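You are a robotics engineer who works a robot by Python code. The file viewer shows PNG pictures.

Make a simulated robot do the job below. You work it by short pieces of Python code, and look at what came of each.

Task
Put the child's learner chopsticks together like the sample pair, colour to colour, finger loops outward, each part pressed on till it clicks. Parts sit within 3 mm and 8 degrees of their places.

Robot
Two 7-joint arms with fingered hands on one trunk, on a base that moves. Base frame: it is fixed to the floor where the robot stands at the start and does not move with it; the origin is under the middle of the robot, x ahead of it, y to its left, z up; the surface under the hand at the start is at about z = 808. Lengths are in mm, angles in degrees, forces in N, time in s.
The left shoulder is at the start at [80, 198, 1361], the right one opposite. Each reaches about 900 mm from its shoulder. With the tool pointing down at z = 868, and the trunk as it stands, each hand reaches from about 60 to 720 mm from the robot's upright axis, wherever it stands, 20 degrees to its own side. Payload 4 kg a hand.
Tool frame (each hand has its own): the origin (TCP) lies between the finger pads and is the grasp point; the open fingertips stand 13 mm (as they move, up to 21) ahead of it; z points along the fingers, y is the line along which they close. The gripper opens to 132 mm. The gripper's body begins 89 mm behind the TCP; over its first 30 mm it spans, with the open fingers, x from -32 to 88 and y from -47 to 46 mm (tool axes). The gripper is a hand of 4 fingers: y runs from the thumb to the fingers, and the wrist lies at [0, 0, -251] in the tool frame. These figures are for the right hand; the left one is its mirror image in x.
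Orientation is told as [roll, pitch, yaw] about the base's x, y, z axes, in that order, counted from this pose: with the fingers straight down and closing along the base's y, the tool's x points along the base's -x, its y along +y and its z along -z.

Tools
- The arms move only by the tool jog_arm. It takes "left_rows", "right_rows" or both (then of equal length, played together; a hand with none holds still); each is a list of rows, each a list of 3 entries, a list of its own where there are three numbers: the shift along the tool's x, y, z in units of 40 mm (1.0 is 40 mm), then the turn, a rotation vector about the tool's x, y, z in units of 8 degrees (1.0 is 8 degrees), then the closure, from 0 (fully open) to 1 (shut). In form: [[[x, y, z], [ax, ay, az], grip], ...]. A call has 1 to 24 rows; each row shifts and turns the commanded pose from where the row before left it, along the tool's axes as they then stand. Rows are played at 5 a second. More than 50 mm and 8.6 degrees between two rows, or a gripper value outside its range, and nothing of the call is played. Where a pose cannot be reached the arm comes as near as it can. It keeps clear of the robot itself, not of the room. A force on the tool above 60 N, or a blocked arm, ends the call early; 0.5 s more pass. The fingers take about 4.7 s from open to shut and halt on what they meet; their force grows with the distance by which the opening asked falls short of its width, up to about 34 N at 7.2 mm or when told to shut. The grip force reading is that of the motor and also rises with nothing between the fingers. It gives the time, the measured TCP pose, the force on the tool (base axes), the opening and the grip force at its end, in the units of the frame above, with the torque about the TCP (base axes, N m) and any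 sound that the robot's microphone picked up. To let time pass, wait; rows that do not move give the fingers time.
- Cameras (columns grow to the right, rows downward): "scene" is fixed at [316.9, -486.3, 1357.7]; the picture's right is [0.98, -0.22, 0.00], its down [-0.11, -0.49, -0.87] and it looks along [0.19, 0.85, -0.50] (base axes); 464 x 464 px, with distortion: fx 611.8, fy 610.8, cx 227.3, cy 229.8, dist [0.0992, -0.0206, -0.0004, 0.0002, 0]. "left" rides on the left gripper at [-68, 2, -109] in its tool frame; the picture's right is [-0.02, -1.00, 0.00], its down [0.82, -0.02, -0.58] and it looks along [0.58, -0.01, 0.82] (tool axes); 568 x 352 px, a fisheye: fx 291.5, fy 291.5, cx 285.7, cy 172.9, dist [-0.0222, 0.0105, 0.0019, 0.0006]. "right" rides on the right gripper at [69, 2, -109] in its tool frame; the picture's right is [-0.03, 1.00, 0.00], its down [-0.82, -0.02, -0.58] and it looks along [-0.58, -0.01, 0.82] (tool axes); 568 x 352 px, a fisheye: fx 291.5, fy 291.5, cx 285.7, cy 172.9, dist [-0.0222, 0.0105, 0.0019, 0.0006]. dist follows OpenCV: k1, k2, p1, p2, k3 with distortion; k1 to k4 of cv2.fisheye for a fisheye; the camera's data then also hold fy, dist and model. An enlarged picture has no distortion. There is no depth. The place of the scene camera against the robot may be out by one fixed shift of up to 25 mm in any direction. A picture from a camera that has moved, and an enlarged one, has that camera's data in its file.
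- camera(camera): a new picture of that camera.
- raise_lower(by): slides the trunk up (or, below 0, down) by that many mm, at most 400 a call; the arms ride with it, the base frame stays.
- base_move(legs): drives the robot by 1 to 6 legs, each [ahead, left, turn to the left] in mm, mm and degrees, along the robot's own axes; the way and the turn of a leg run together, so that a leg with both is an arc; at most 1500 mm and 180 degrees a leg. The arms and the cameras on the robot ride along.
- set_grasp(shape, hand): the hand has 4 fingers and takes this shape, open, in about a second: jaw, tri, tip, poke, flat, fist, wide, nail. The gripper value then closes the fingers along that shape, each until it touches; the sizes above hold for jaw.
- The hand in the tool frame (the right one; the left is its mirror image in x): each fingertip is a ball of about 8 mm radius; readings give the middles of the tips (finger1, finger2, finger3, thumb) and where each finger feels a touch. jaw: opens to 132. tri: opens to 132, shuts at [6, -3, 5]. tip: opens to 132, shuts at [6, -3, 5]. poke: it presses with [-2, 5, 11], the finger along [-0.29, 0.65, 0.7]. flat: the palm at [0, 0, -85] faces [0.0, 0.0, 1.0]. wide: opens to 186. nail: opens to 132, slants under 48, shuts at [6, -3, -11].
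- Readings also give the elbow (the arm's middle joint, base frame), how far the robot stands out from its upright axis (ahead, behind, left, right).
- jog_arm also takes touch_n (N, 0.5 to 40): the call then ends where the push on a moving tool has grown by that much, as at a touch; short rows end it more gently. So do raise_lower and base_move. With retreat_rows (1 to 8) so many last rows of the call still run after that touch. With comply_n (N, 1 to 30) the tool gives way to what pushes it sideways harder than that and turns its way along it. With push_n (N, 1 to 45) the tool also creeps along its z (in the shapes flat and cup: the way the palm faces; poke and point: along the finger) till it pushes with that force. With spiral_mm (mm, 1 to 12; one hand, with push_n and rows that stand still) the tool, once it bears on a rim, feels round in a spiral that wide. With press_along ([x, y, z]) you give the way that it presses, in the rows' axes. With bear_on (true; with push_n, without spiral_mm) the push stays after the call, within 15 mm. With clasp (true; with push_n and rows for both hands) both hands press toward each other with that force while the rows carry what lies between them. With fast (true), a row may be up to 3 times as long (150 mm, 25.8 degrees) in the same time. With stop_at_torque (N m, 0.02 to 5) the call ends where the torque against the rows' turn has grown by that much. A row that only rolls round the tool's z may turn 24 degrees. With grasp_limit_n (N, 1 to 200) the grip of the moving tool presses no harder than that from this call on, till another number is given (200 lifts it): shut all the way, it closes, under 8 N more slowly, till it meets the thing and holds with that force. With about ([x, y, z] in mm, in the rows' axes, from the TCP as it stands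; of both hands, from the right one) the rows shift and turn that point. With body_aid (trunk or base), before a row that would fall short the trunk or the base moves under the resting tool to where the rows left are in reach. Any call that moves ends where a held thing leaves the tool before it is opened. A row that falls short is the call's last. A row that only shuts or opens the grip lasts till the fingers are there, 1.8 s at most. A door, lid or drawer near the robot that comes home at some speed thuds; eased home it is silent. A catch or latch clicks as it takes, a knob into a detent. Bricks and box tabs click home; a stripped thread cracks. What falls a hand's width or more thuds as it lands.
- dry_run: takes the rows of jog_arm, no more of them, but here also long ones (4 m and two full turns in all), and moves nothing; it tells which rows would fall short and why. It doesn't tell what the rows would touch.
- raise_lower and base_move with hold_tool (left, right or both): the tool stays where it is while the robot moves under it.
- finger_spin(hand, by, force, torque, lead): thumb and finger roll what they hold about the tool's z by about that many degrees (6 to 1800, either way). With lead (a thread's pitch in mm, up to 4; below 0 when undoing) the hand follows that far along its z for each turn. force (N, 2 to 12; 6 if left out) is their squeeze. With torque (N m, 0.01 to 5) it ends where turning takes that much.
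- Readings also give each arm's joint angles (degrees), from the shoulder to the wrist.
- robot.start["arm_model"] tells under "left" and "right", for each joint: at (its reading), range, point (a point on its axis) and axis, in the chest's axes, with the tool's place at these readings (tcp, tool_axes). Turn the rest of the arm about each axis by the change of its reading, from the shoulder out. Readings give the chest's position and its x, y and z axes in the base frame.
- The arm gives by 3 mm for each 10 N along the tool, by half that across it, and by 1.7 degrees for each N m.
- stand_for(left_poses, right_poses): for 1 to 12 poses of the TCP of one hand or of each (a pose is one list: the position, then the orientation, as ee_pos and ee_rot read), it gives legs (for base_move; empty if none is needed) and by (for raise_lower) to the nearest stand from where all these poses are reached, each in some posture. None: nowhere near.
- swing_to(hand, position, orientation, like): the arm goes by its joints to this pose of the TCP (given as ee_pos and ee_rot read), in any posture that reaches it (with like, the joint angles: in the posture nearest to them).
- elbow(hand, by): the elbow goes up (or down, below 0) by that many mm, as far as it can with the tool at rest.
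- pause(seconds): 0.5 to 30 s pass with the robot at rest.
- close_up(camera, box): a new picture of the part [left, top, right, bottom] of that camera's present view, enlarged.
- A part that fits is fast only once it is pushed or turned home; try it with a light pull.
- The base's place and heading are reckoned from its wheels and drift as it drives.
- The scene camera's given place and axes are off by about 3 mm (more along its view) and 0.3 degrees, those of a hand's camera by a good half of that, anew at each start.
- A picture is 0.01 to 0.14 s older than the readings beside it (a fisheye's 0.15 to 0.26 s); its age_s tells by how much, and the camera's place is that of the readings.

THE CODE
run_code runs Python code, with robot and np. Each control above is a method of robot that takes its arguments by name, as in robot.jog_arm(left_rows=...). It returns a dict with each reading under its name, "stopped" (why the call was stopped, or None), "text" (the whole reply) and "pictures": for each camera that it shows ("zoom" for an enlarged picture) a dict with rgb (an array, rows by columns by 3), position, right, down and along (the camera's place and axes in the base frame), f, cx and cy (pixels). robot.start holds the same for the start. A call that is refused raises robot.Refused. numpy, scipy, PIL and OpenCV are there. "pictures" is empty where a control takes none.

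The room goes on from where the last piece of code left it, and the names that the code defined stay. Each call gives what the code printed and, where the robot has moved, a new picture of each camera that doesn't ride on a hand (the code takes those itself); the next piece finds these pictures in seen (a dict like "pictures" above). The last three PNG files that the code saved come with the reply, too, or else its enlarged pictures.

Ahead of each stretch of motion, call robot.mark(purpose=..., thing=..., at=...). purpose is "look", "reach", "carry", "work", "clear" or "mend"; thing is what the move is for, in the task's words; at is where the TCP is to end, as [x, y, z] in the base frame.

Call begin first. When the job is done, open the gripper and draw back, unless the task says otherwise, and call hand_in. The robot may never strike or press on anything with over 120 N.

Request:
begin()

```text
The code runs in /workdir/runs/start0.
t: 0.0
left_ee_pos: [405.2, 341.3, 1020.6]
left_ee_rot: [0.0, 0.0, 0.0]
left_ft_force: [-0.7, -0.4, 0.3]
left_torque: [-0.01, -0.02, 0.05]
left_opening: 132.1
left_finger_force: 0.1
left_shape: jaw
left_fingertips: [[-18.6, 74.0, 5.2], [18.3, 73.8, 5.0], [18.1, -73.9, 4.7], [-18.4, -73.9, 5.0]]
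left_joint angles: [23.9, -35.9, 95.1, 56.9, 67.7, -156.9, 133.8]
left_elbow: [136.3, 224.4, 1169.0]
right_ee_pos: [312.2, -64.2, 1020.6]
right_ee_rot: [0.0, 0.2, 0.0]
right_ft_force: [-0.5, -0.4, 0.0]
right_torque: [0.03, 0.02, -0.02]
right_opening: 131.9
right_finger_force: 0.1
right_shape: jaw
right_fingertips: [[18.3, 73.1, 4.5], [-18.1, 73.9, 4.7], [-18.2, -73.7, 4.7], [17.9, -73.7, 5.2]]
right_joint angles: [-29.9, -60.4, 95.1, 83.3, 105.8, 163.9, 45.7]
right_elbow: [64.1, -208.5, 1162.3]
trunk travel left (down, up): [-771.0, 69.0]
robot x, y, heading: [-2.4, -4.8, 0.0]
stands out: [500.0, 275.0, 425.0, 348.0]
chest position: [0.9, 1.1, 1360.1]
chest axes: [[1.0, 0.0, -0.001], [0.0, 1.0, -0.0004], [0.001, 0.0004, 1.0]]
at 0 s; pictures: scene
```

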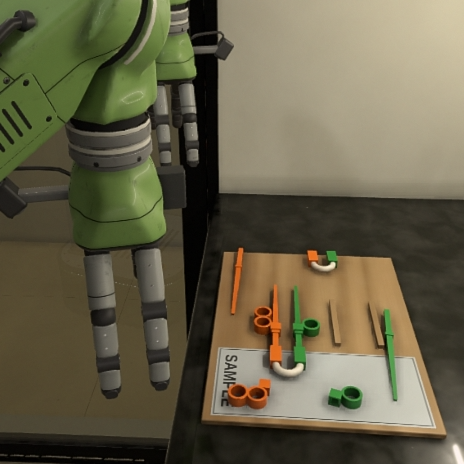

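```python
from PIL import Image
import json
print(robot.start.keys())
print({k:v for k,v in robot.start['pictures']['scene'].items() if k!='rgb'})
def sv(p,name,scale=1):
    im=Image.fromarray(p['rgb'])
    if scale!=1: im=im.resize((int(im.width*scale),int(im.height*scale)),Image.LANCZOS)
    im.save(name)
Z={}
for i,b in enumerate([[195,220,455,450],[240,275,340,385],[215,355,305,430]]):
    r=robot.close_up(camera='scene',box=b)
    p=r['pictures']['zoom']; Z[i]=p
    print(p['rgb'].shape,{k:v for k,v in p.items() if k!='rgb'})
    sv(p,f'z{i}.png')
print(robot.start['arm_model'])
```

```text
dict_keys(['stopped', 'text', 't', 'left_ee_pos', 'left_ee_rot', 'left_ft_force', 'left_torque', 'left_opening', 'left_finger_force', 'left_shape', 'left_fingertips', 'left_joint angles', 'left_elbow', 'right_ee_pos', 'right_ee_rot', 'right_ft_force', 'right_torque', 'right_opening', 'right_finger_force', 'right_shape', 'right_fingertips', 'right_joint angles', 'right_elbow', 'trunk travel left (down, up)', 'robot x, y, heading', 'stands out', 'chest position', 'chest axes', 'pictures', 'arm_model'])
{'position': array([ 316.9, -486.3, 1357.7]), 'right': array([ 0.9764, -0.216 ,  0.    ]), 'down': array([-0.1074, -0.4856, -0.8676]), 'along': array([ 0.1874,  0.8471, -0.4973]), 'f': 611.8, 'cx': 227.3, 'cy': 229.8, 'fy': 610.8, 'dist': array([ 0.0992, -0.0206, -0.0004,  0.0002,  0.    ]), 'model': 'radial', 'age_s': 0.075}
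(464, 464, 3) {'position': array([ 316.9, -486.3, 1357.7]), 'right': array([ 0.9764, -0.216 ,  0.    ]), 'down': array([-0.1074, -0.4856, -0.8676]), 'along': array([ 0.1874,  0.8471, -0.4973]), 'f': 1104.5, 'cx': 58.1, 'cy': 44.0, 'age_s': 0.075}
(464, 464, 3) {'position': array([ 316.9, -486.3, 1357.7]), 'right': array([ 0.9764, -0.216 ,  0.    ]), 'down': array([-0.1074, -0.4856, -0.8676]), 'along': array([ 0.1874,  0.8471, -0.4973]), 'f': 2595.8, 'cx': -33.1, 'cy': -191.7, 'age_s': 0.075}
(464, 464, 3) {'position': array([ 316.9, -486.3, 1357.7]), 'right': array([ 0.9764, -0.216 ,  0.    ]), 'down': array([-0.1074, -0.4856, -0.8676]), 'along': array([ 0.1874,  0.8471, -0.4973]), 'f': 3172.7, 'cx': 63.3, 'cy': -606.5, 'age_s': 0.075}
{'left': {'at': [23.86, -35.86, 95.11, 56.92, 67.66, -156.86, 133.81], 'range': [[-107.0, 107.0], [-66.0, 124.0], [-26.0, 95.0], [2.0, 147.0], [-164.0, 164.0], [-164.0, 164.0], [-172.0, 172.0]], 'point': [[78.6, 196.9, 100.3], [78.7, 197.0, 0.3], [-11.2, 157.2, -135.9], [137.7, 223.1, -190.6], [232.4, 264.9, -179.8], [402.6, 340.2, -88.1], [402.7, 340.4, -158.1]], 'axis': [[-0.001, -0.0004, 1.0], [0.4044, -0.9146, 0.0], [0.4044, -0.9146, 0.0], [0.4044, -0.9146, 0.0], [-0.8203, -0.3628, -0.4421], [-0.601, -0.6257, 0.4973], [-0.0023, -0.0023, 1.0]], 'slides': [False, False, False, False, False, False, False], 'tcp': [403.2, 340.8, -339.4], 'tool_axes': [[-1.0, 0.0007, -0.0023], [0.0007, 1.0, 0.0023], [0.0023, 0.0023, -1.0]]}, 'right': {'at': [-29.86, -60.35, 95.11, 83.28, 105.82, 163.87, 45.69], 'range': [[-107.0, 107.0], [-66.0, 124.0], [-26.0, 95.0], [2.0, 147.0], [-164.0, 164.0], [-164.0, 164.0], [-172.0, 172.0]], 'point': [[78.6, -198.1, 100.2], [78.7, -198.1, 0.1], [-47.8, -270.7, -83.1], [61.0, -208.3, -200.4], [150.4, -156.9, -186.2],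 [309.1, -65.8, -88.4], [309.2, -65.8, -158.4]], 'axis': [[0.001, 0.0004, -1.0], [0.4979, -0.8672, 0.0001], [0.4979, -0.8672, 0.0001], [0.4979, -0.8672, 0.0001], [0.7649, 0.4393, 0.4711], [0.6055, 0.6198, -0.4993], [0.001, 0.0004, -1.0]], 'slides': [False, False, False, False, False, False, False], 'tcp': [309.4, -65.7, -339.8], 'tool_axes': [[-1.0, 0.0001, -0.001], [0.0001, 1.0, 0.0004], [0.001, 0.0004, -1.0]]}}
at 0 s; pictures: z0.png, z1.png, z2.png
```

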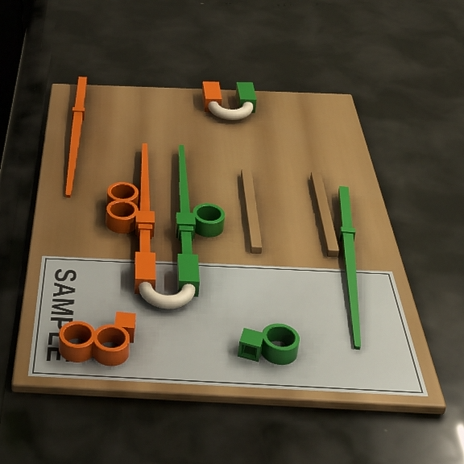

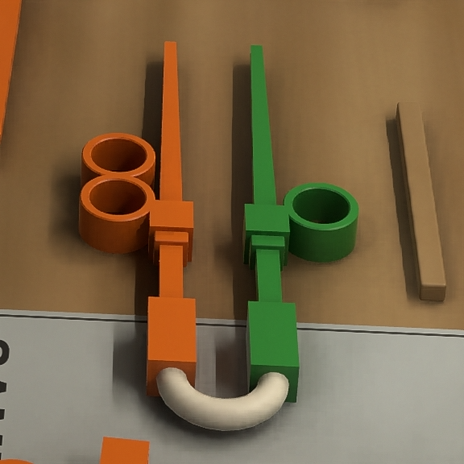

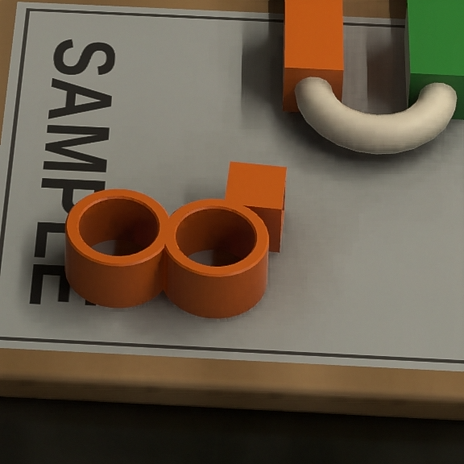

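```python
for i,b in enumerate([[295,235,350,290],[320,370,375,425],[360,295,420,355]]):
    r=robot.close_up(camera='scene',box=b)
    p=r['pictures']['zoom']; Z[i+3]=p
    sv(p,f'z{i}.png',2)
```

```text
at 0 s; pictures: z0.png, z1.png, z2.png
```

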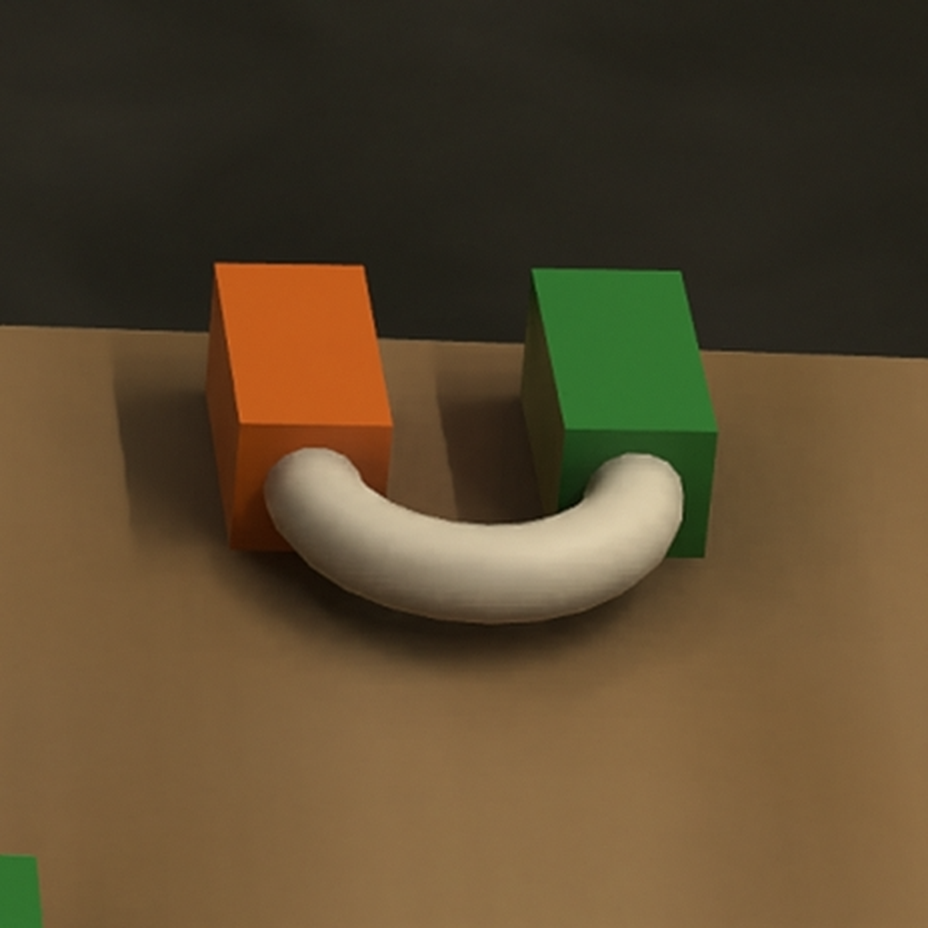

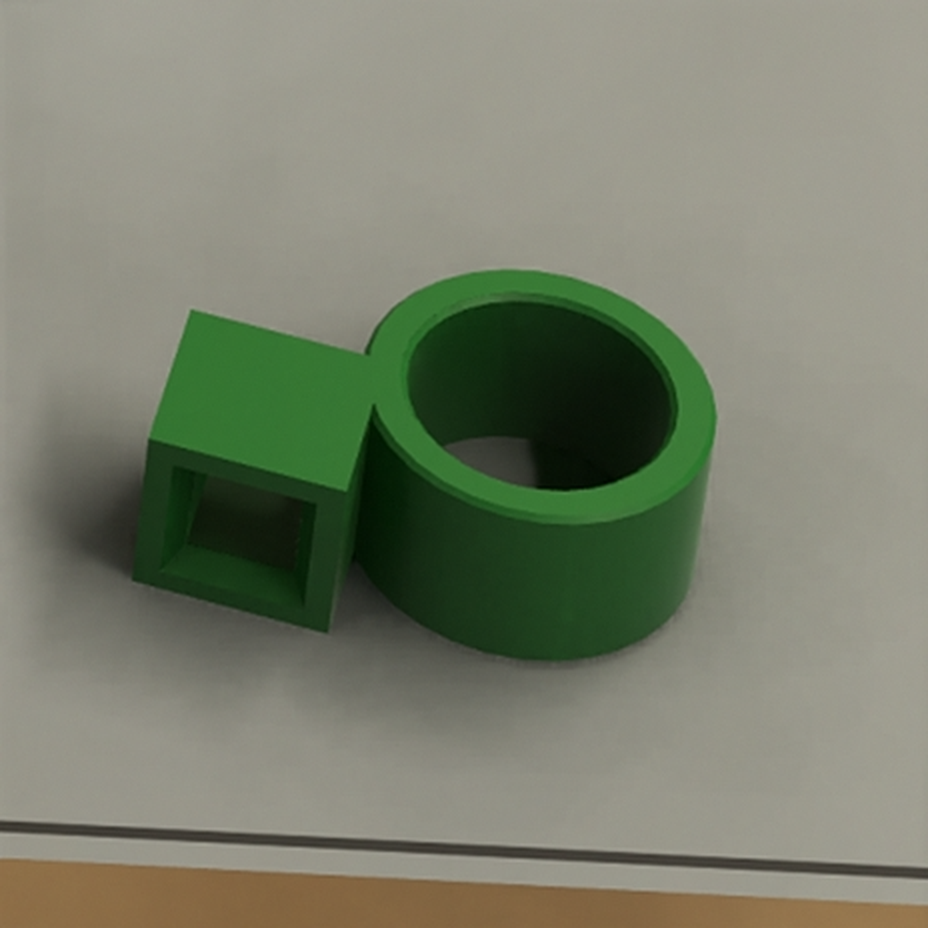

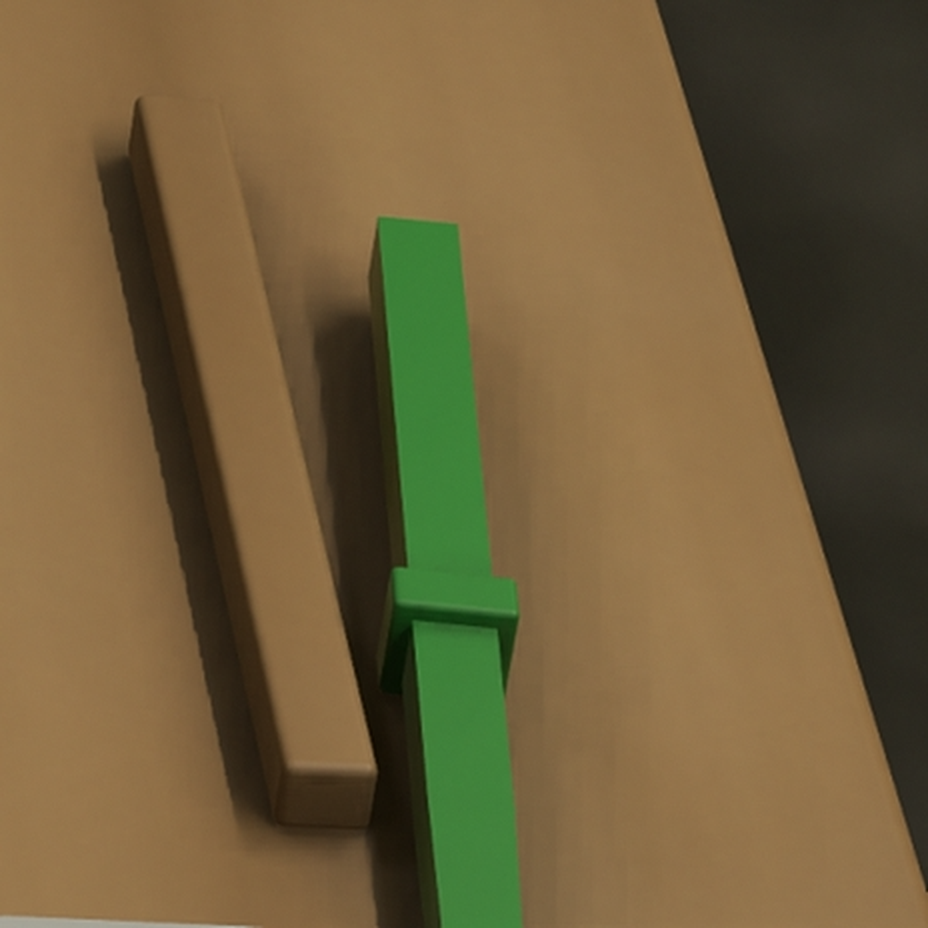

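```python
for i,b in enumerate([[200,240,280,320],[220,365,280,425],[340,300,450,410]]):
    r=robot.close_up(camera='scene',box=b)
    p=r['pictures']['zoom']; Z[i+6]=p
    sv(p,f'z{i}.png',2)
```

```text
at 0 s; pictures: z0.png, z1.png, z2.png
```

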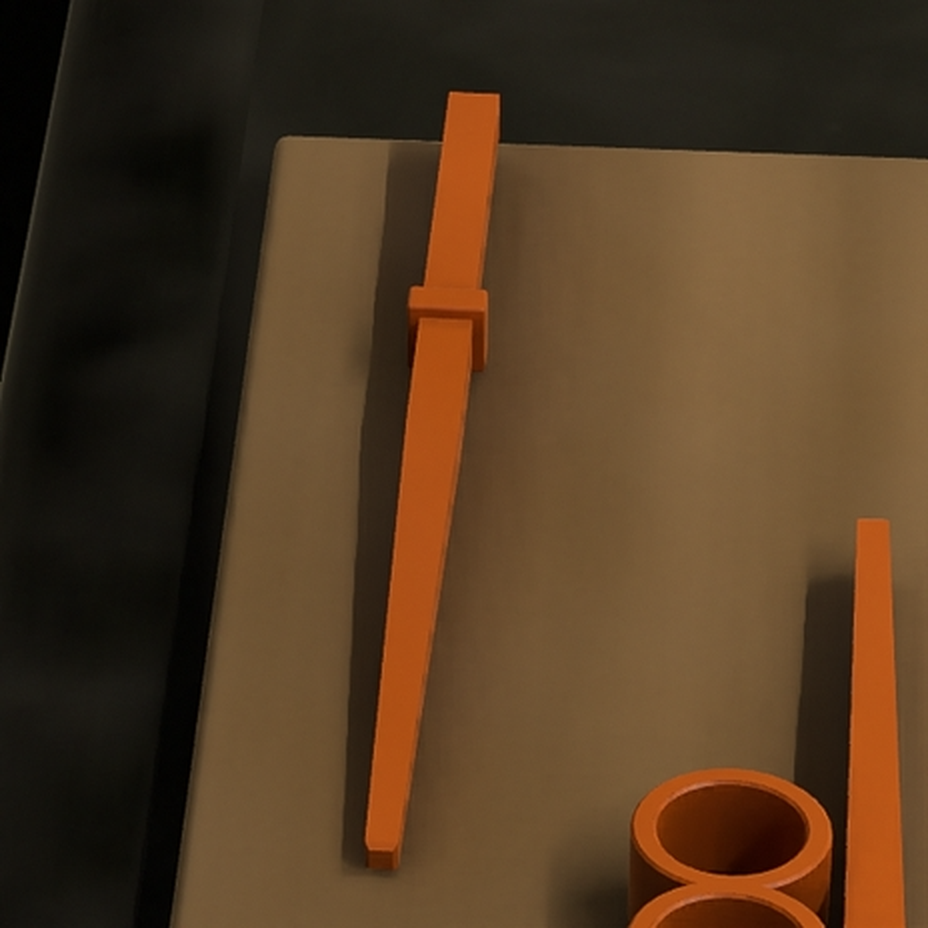

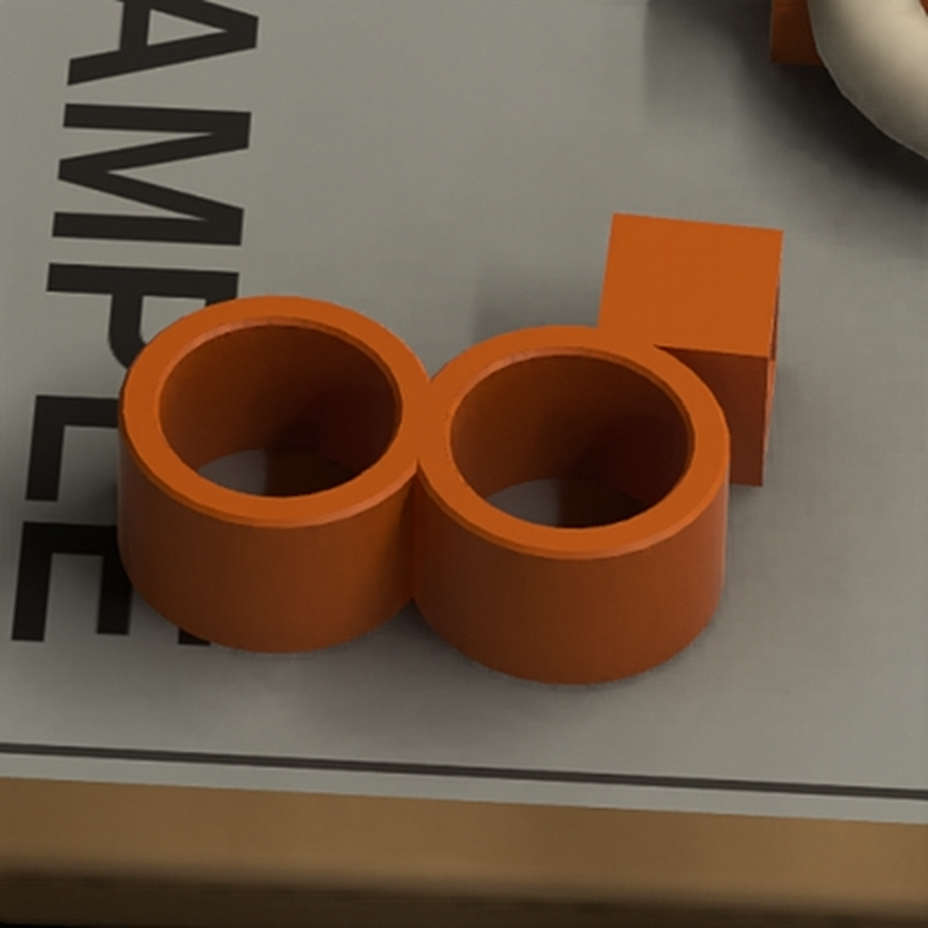

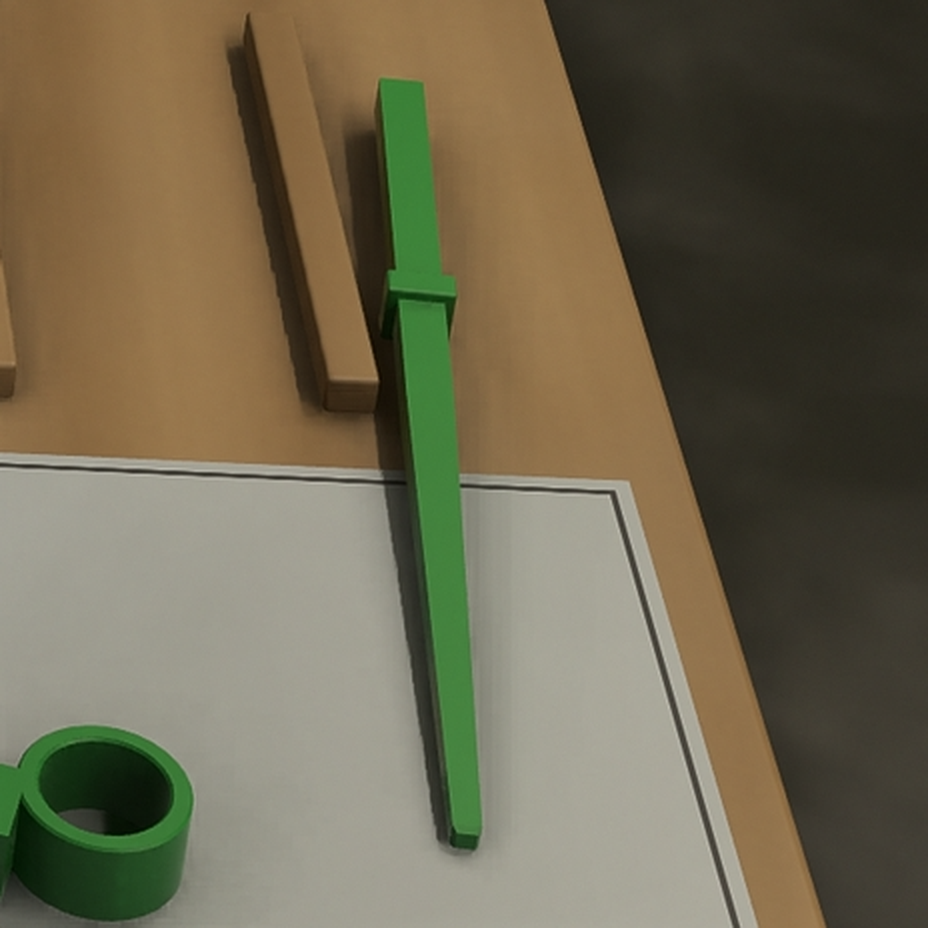

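```python
H={}
for c in ['left','right']:
    r=robot.camera(camera=c); p=r['pictures'][c]; H[c]=p
    print({k:v for k,v in p.items() if k!='rgb'})
    sv(p,c+'.png',2)
sv(robot.start['pictures']['scene'],'scene.png',2)
```

```text
{'position': array([ 472.9,  343.1, 1131. ]), 'right': array([ 0.0253, -0.9997, -0.002 ]), 'down': array([-0.816 , -0.0218,  0.5776]), 'along': array([-0.5774, -0.013 , -0.8163]), 'f': 291.5, 'cx': 285.7, 'cy': 172.9, 'fy': 291.5, 'dist': array([-0.0222,  0.0105,  0.0019,  0.0006]), 'model': 'fisheye', 'age_s': 0.188}
{'position': array([ 244. ,  -63.1, 1129.3]), 'right': array([0.026 , 0.9997, 0.0011]), 'down': array([ 0.8167, -0.0219,  0.5766]), 'along': array([ 0.5764, -0.0141, -0.817 ]), 'f': 291.5, 'cx': 285.7, 'cy': 172.9, 'fy': 291.5, 'dist': array([-0.0222,  0.0105,  0.0019,  0.0006]), 'model': 'fisheye', 'age_s': 0.18}
at 0 s; pictures: left.png, right.png, scene.png
```

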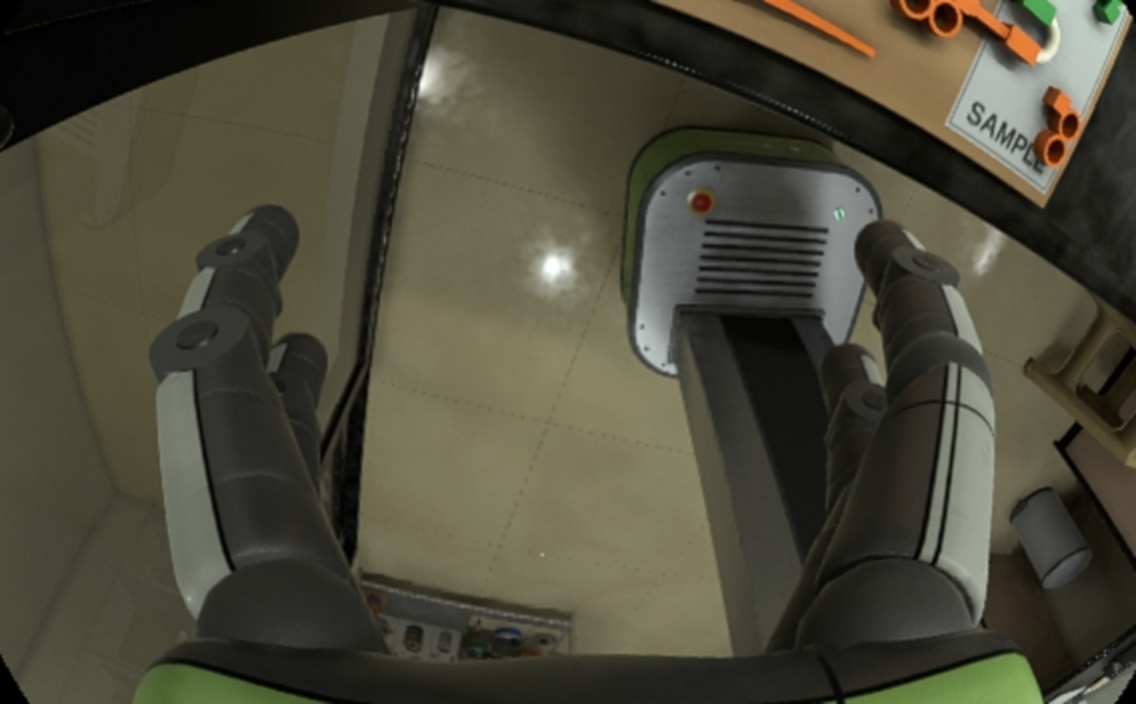

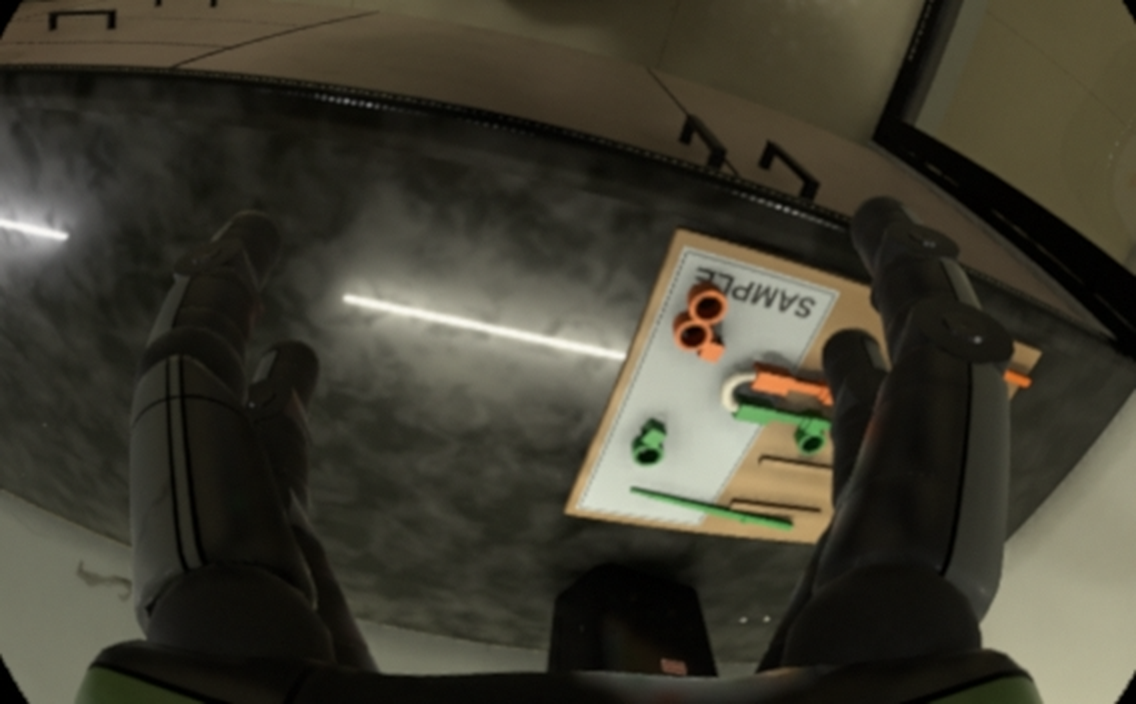

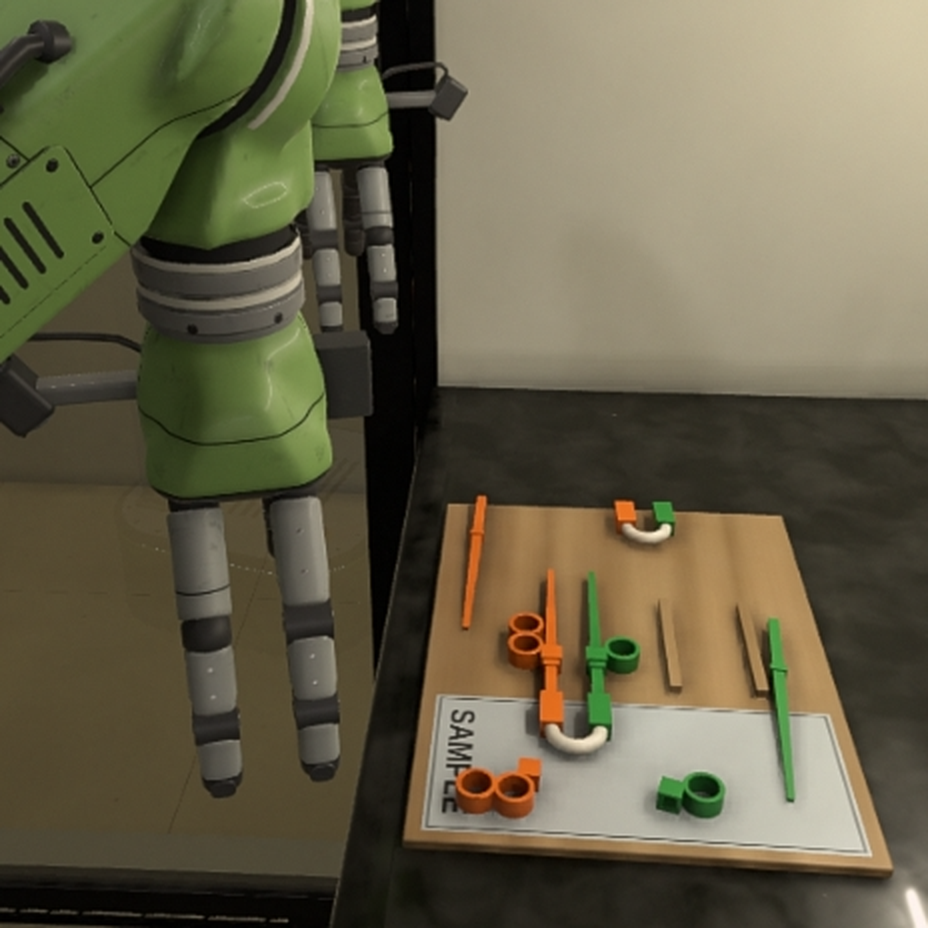

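```python
def cu(cam,box,name=None,scale=2):
    r=robot.close_up(camera=cam,box=[int(round(b)) for b in box]); p=r['pictures']['zoom']
    if name: sv(p,name,scale)
    return p
R0=cu('right',[275,105,440,280],'a.png')
R1=cu('right',[320,130,420,230],'b.png')
L0=cu('left',[430,0,568,110],'c.png')
for p in (R0,R1,L0): print(p['rgb'].shape,{k:v for k,v in p.items() if k!='rgb'})
```

```text
(568, 568, 3) {'position': array([ 244. ,  -63.1, 1129.3]), 'right': array([0.026 , 0.9997, 0.0011]), 'down': array([ 0.8167, -0.0219,  0.5766]), 'along': array([ 0.5764, -0.0141, -0.817 ]), 'f': 813.9, 'cx': 45.8, 'cy': 215.4, 'age_s': 0.18}
(568, 568, 3) {'position': array([ 244. ,  -63.1, 1129.3]), 'right': array([0.026 , 0.9997, 0.0011]), 'down': array([ 0.8167, -0.0219,  0.5766]), 'along': array([ 0.5764, -0.0141, -0.817 ]), 'f': 1464.3, 'cx': -173.7, 'cy': 243.9, 'age_s': 0.18}
(568, 568, 3) {'position': array([ 472.9,  343.1, 1131. ]), 'right': array([ 0.0253, -0.9997, -0.002 ]), 'down': array([-0.816 , -0.0218,  0.5776]), 'along': array([-0.5774, -0.013 , -0.8163]), 'f': 298.4, 'cx': -72.1, 'cy': 639.7, 'age_s': 0.188}
at 0 s; pictures: a.png, b.png, c.png
```

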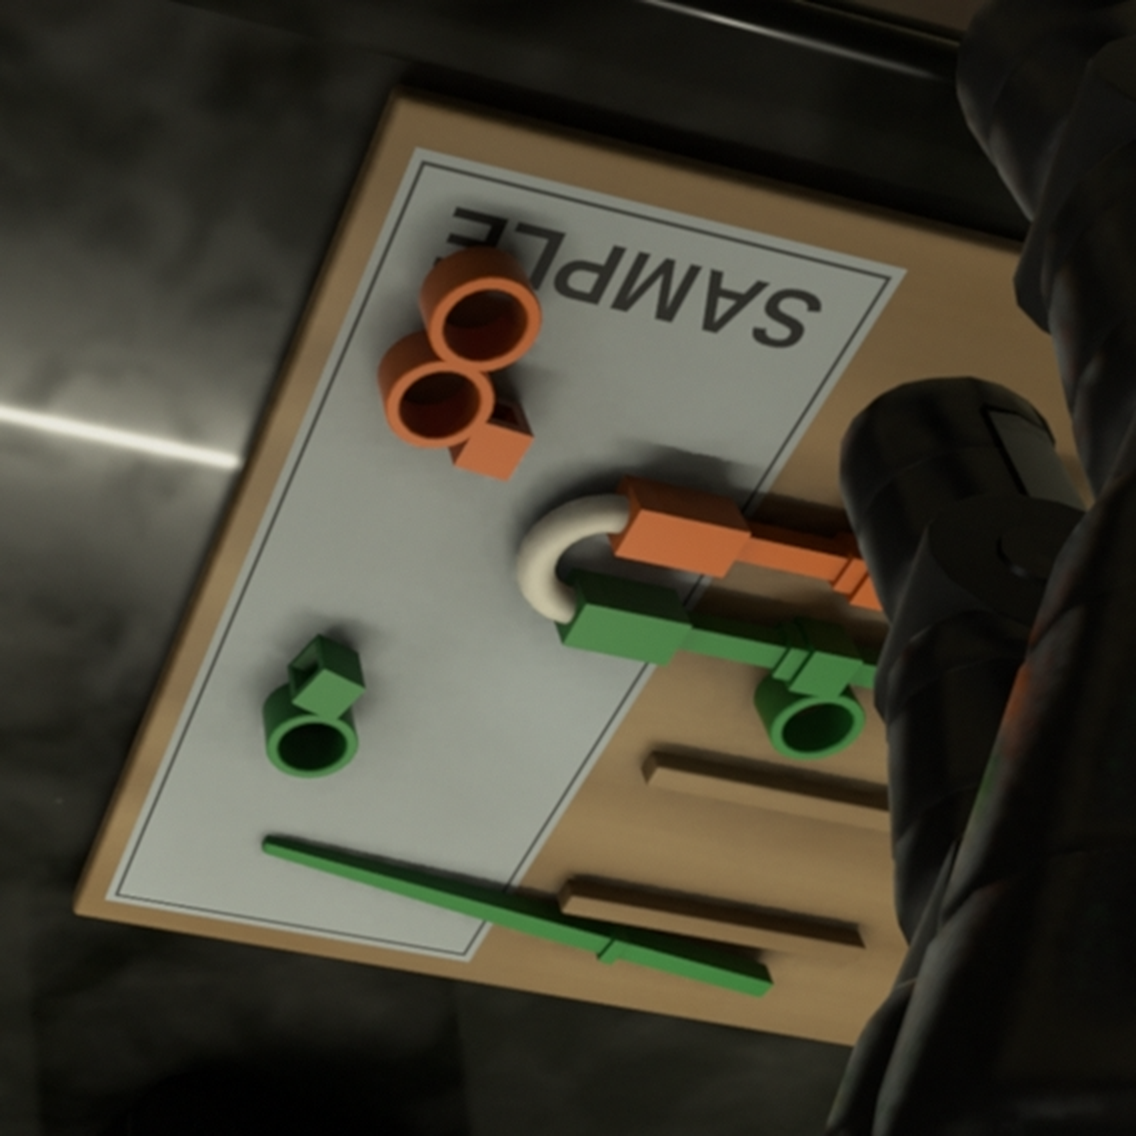

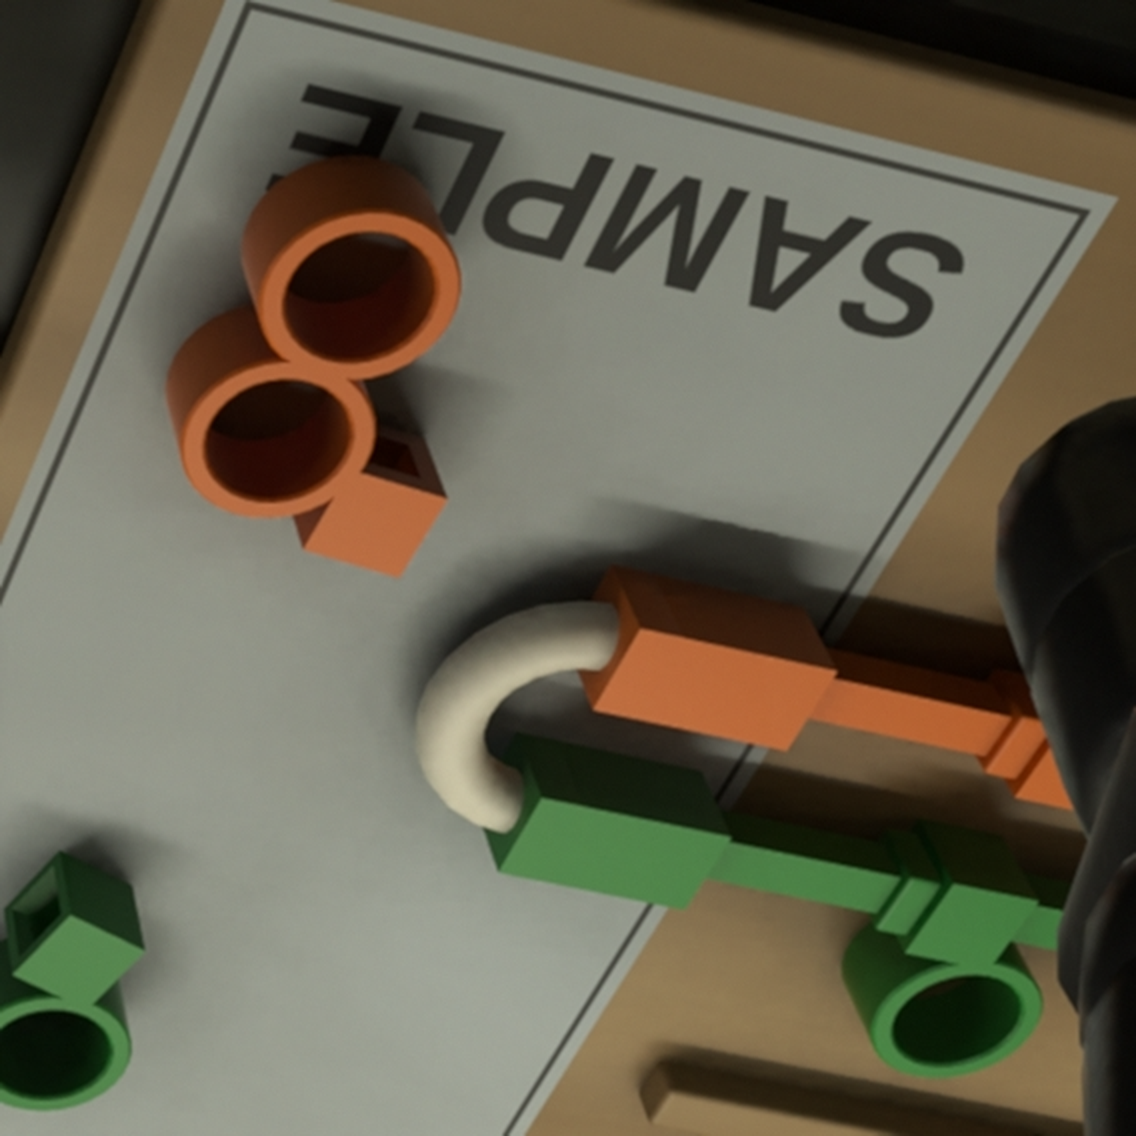

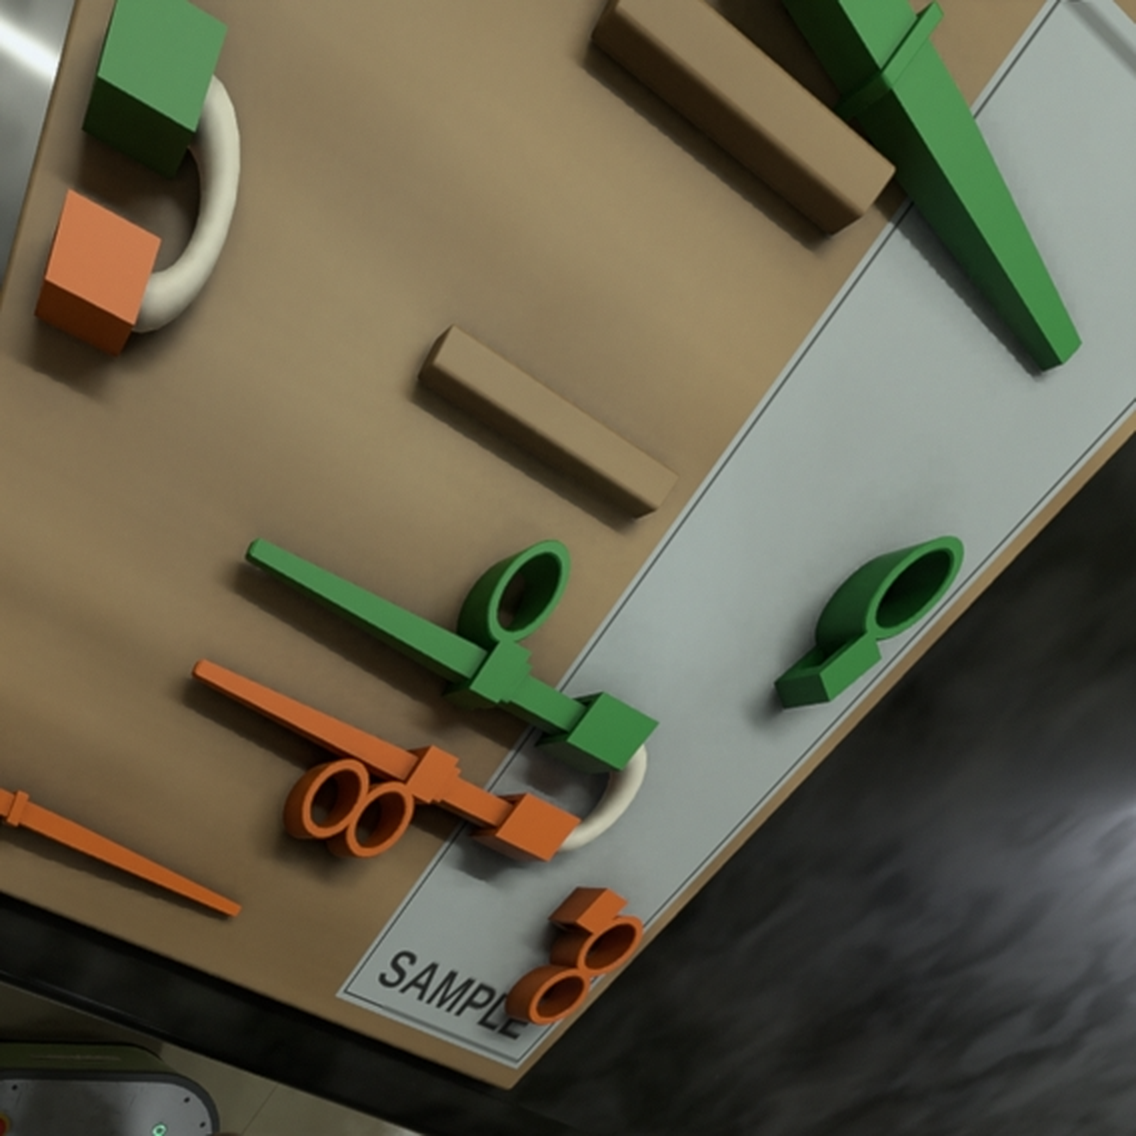

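```python
import cv2
from scipy.spatial.transform import Rotation as Rot
from scipy.optimize import least_squares
np.set_printoptions(precision=2,suppress=True,linewidth=160)
def axes(p):
    M=np.array([p['right'],p['down'],p['along']],float).T
    U,_,Vt=np.linalg.svd(M); return U@Vt
def ray(p,uv,s=2):
    u=(uv[0]+0.5)/s-0.5; v=(uv[1]+0.5)/s-0.5
    d=axes(p)@np.array([(u-p['cx'])/p['f'],(v-p['cy'])/p['f'],1.0])
    return np.array(p['position'],float),d/np.linalg.norm(d)
def proj(p,X,s=1):
    X=np.atleast_2d(np.array(X,float)); c=(X-np.array(p['position']))@axes(p)
    x=c[:,0]/c[:,2]; y=c[:,1]/c[:,2]
    m=p.get('model'); fy=p.get('fy',p['f'])
    if m=='fisheye':
        r=np.hypot(c[:,0],c[:,1]); th=np.arctan2(r,c[:,2]); k=p['dist']
        td=th*(1+k[0]*th**2+k[1]*th**4+k[2]*th**6+k[3]*th**8); x=td*c[:,0]/r; y=td*c[:,1]/r
    elif m=='radial':
        k1,k2,p1,p2,k3=p['dist']; r2=x*x+y*y; g=1+k1*r2+k2*r2*r2
        x,y=x*g+2*p1*x*y+p2*(r2+2*x*x),y*g+p1*(r2+2*y*y)+2*p2*x*y
    uv=np.c_[x*p['f']+p['cx'],y*fy+p['cy']]
    return (uv+0.5)*s-0.5
def onz(p,uv,z,s=2):
    o,d=ray(p,uv,s); return o+d*(z-o[2])/d[2]
def tri(rays):
    A=np.zeros((3,3));b=np.zeros(3)
    for o,d in rays:
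        P=np.eye(3)-np.outer(d,d);A+=P;b+=P@o
    X=np.linalg.solve(A,b)
    return X,[float(np.round(np.linalg.norm(np.cross(X-o,d)),2)) for o,d in rays]
print(tri([ray(R0,(423,162)),ray(L0,(516,1059))]))
print(tri([ray(R0,(891,279)),ray(L0,(345,993))]))
print(tri([ray(R0,(464,955)),ray(L0,(1066,-3))]))
print(tri([ray(R1,(788,750)),ray(L0,(527,795))]))
print(tri([ray(R1,(499,870)),ray(L0,(659,723))]))
for z in (816,818,820):
  print(z)
  for a,b in [((423,162),(32,374)),((891,279),(45,258)),((464,955),(391,274)),((117,894),(422,394))]:
    print(onz(R0,a,z),onz(Z[0],b,z,1))
```

```text
(array([397.45,   3.37, 815.27]), [0.3, 0.3])
(array([426.55, 108.2 , 818.21]), [0.73, 0.73])
(array([660.38,  39.37, 817.45]), [0.72, 0.72])
(array([500.13,  81.84, 831.05]), [0.83, 0.83])
(array([521.62,  46.58, 830.39]), [0.54, 0.54])
816
[397.39   3.1  816.  ] [411.58  20.03 816.  ]
[428.57 109.16 816.  ] [443.09 128.81 816.  ]
[663.45  39.76 816.  ] [683.9   57.72 816.  ]
[632.08 -65.51 816.  ] [650.14 -49.94 816.  ]
818
[396.41   2.67 818.  ] [411.23  18.16 818.  ]
[427.39 108.06 818.  ] [442.62 126.54 818.  ]
[660.77  39.1  818.  ] [682.54  55.72 818.  ]
[629.6 -65.5 818. ] [648.91 -51.55 818.  ]
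820
[395.43   2.25 820.  ] [410.89  16.29 820.  ]
[426.21 106.96 820.  ] [442.16 124.27 820.  ]
[658.09  38.45 820.  ] [681.19  53.71 820.  ]
[627.12 -65.48 820.  ] [647.68 -53.16 820.  ]
at 0 s; pictures: none, as the robot has not moved
```

```python
S1=cu('scene',[258,325,318,385],'a.png')
S2=cu('scene',[248,275,326,353],'b.png')
S3=cu('scene',[85,310,185,410],'c.png')
```

```text
at 0 s; pictures: a.png, b.png, c.png
```

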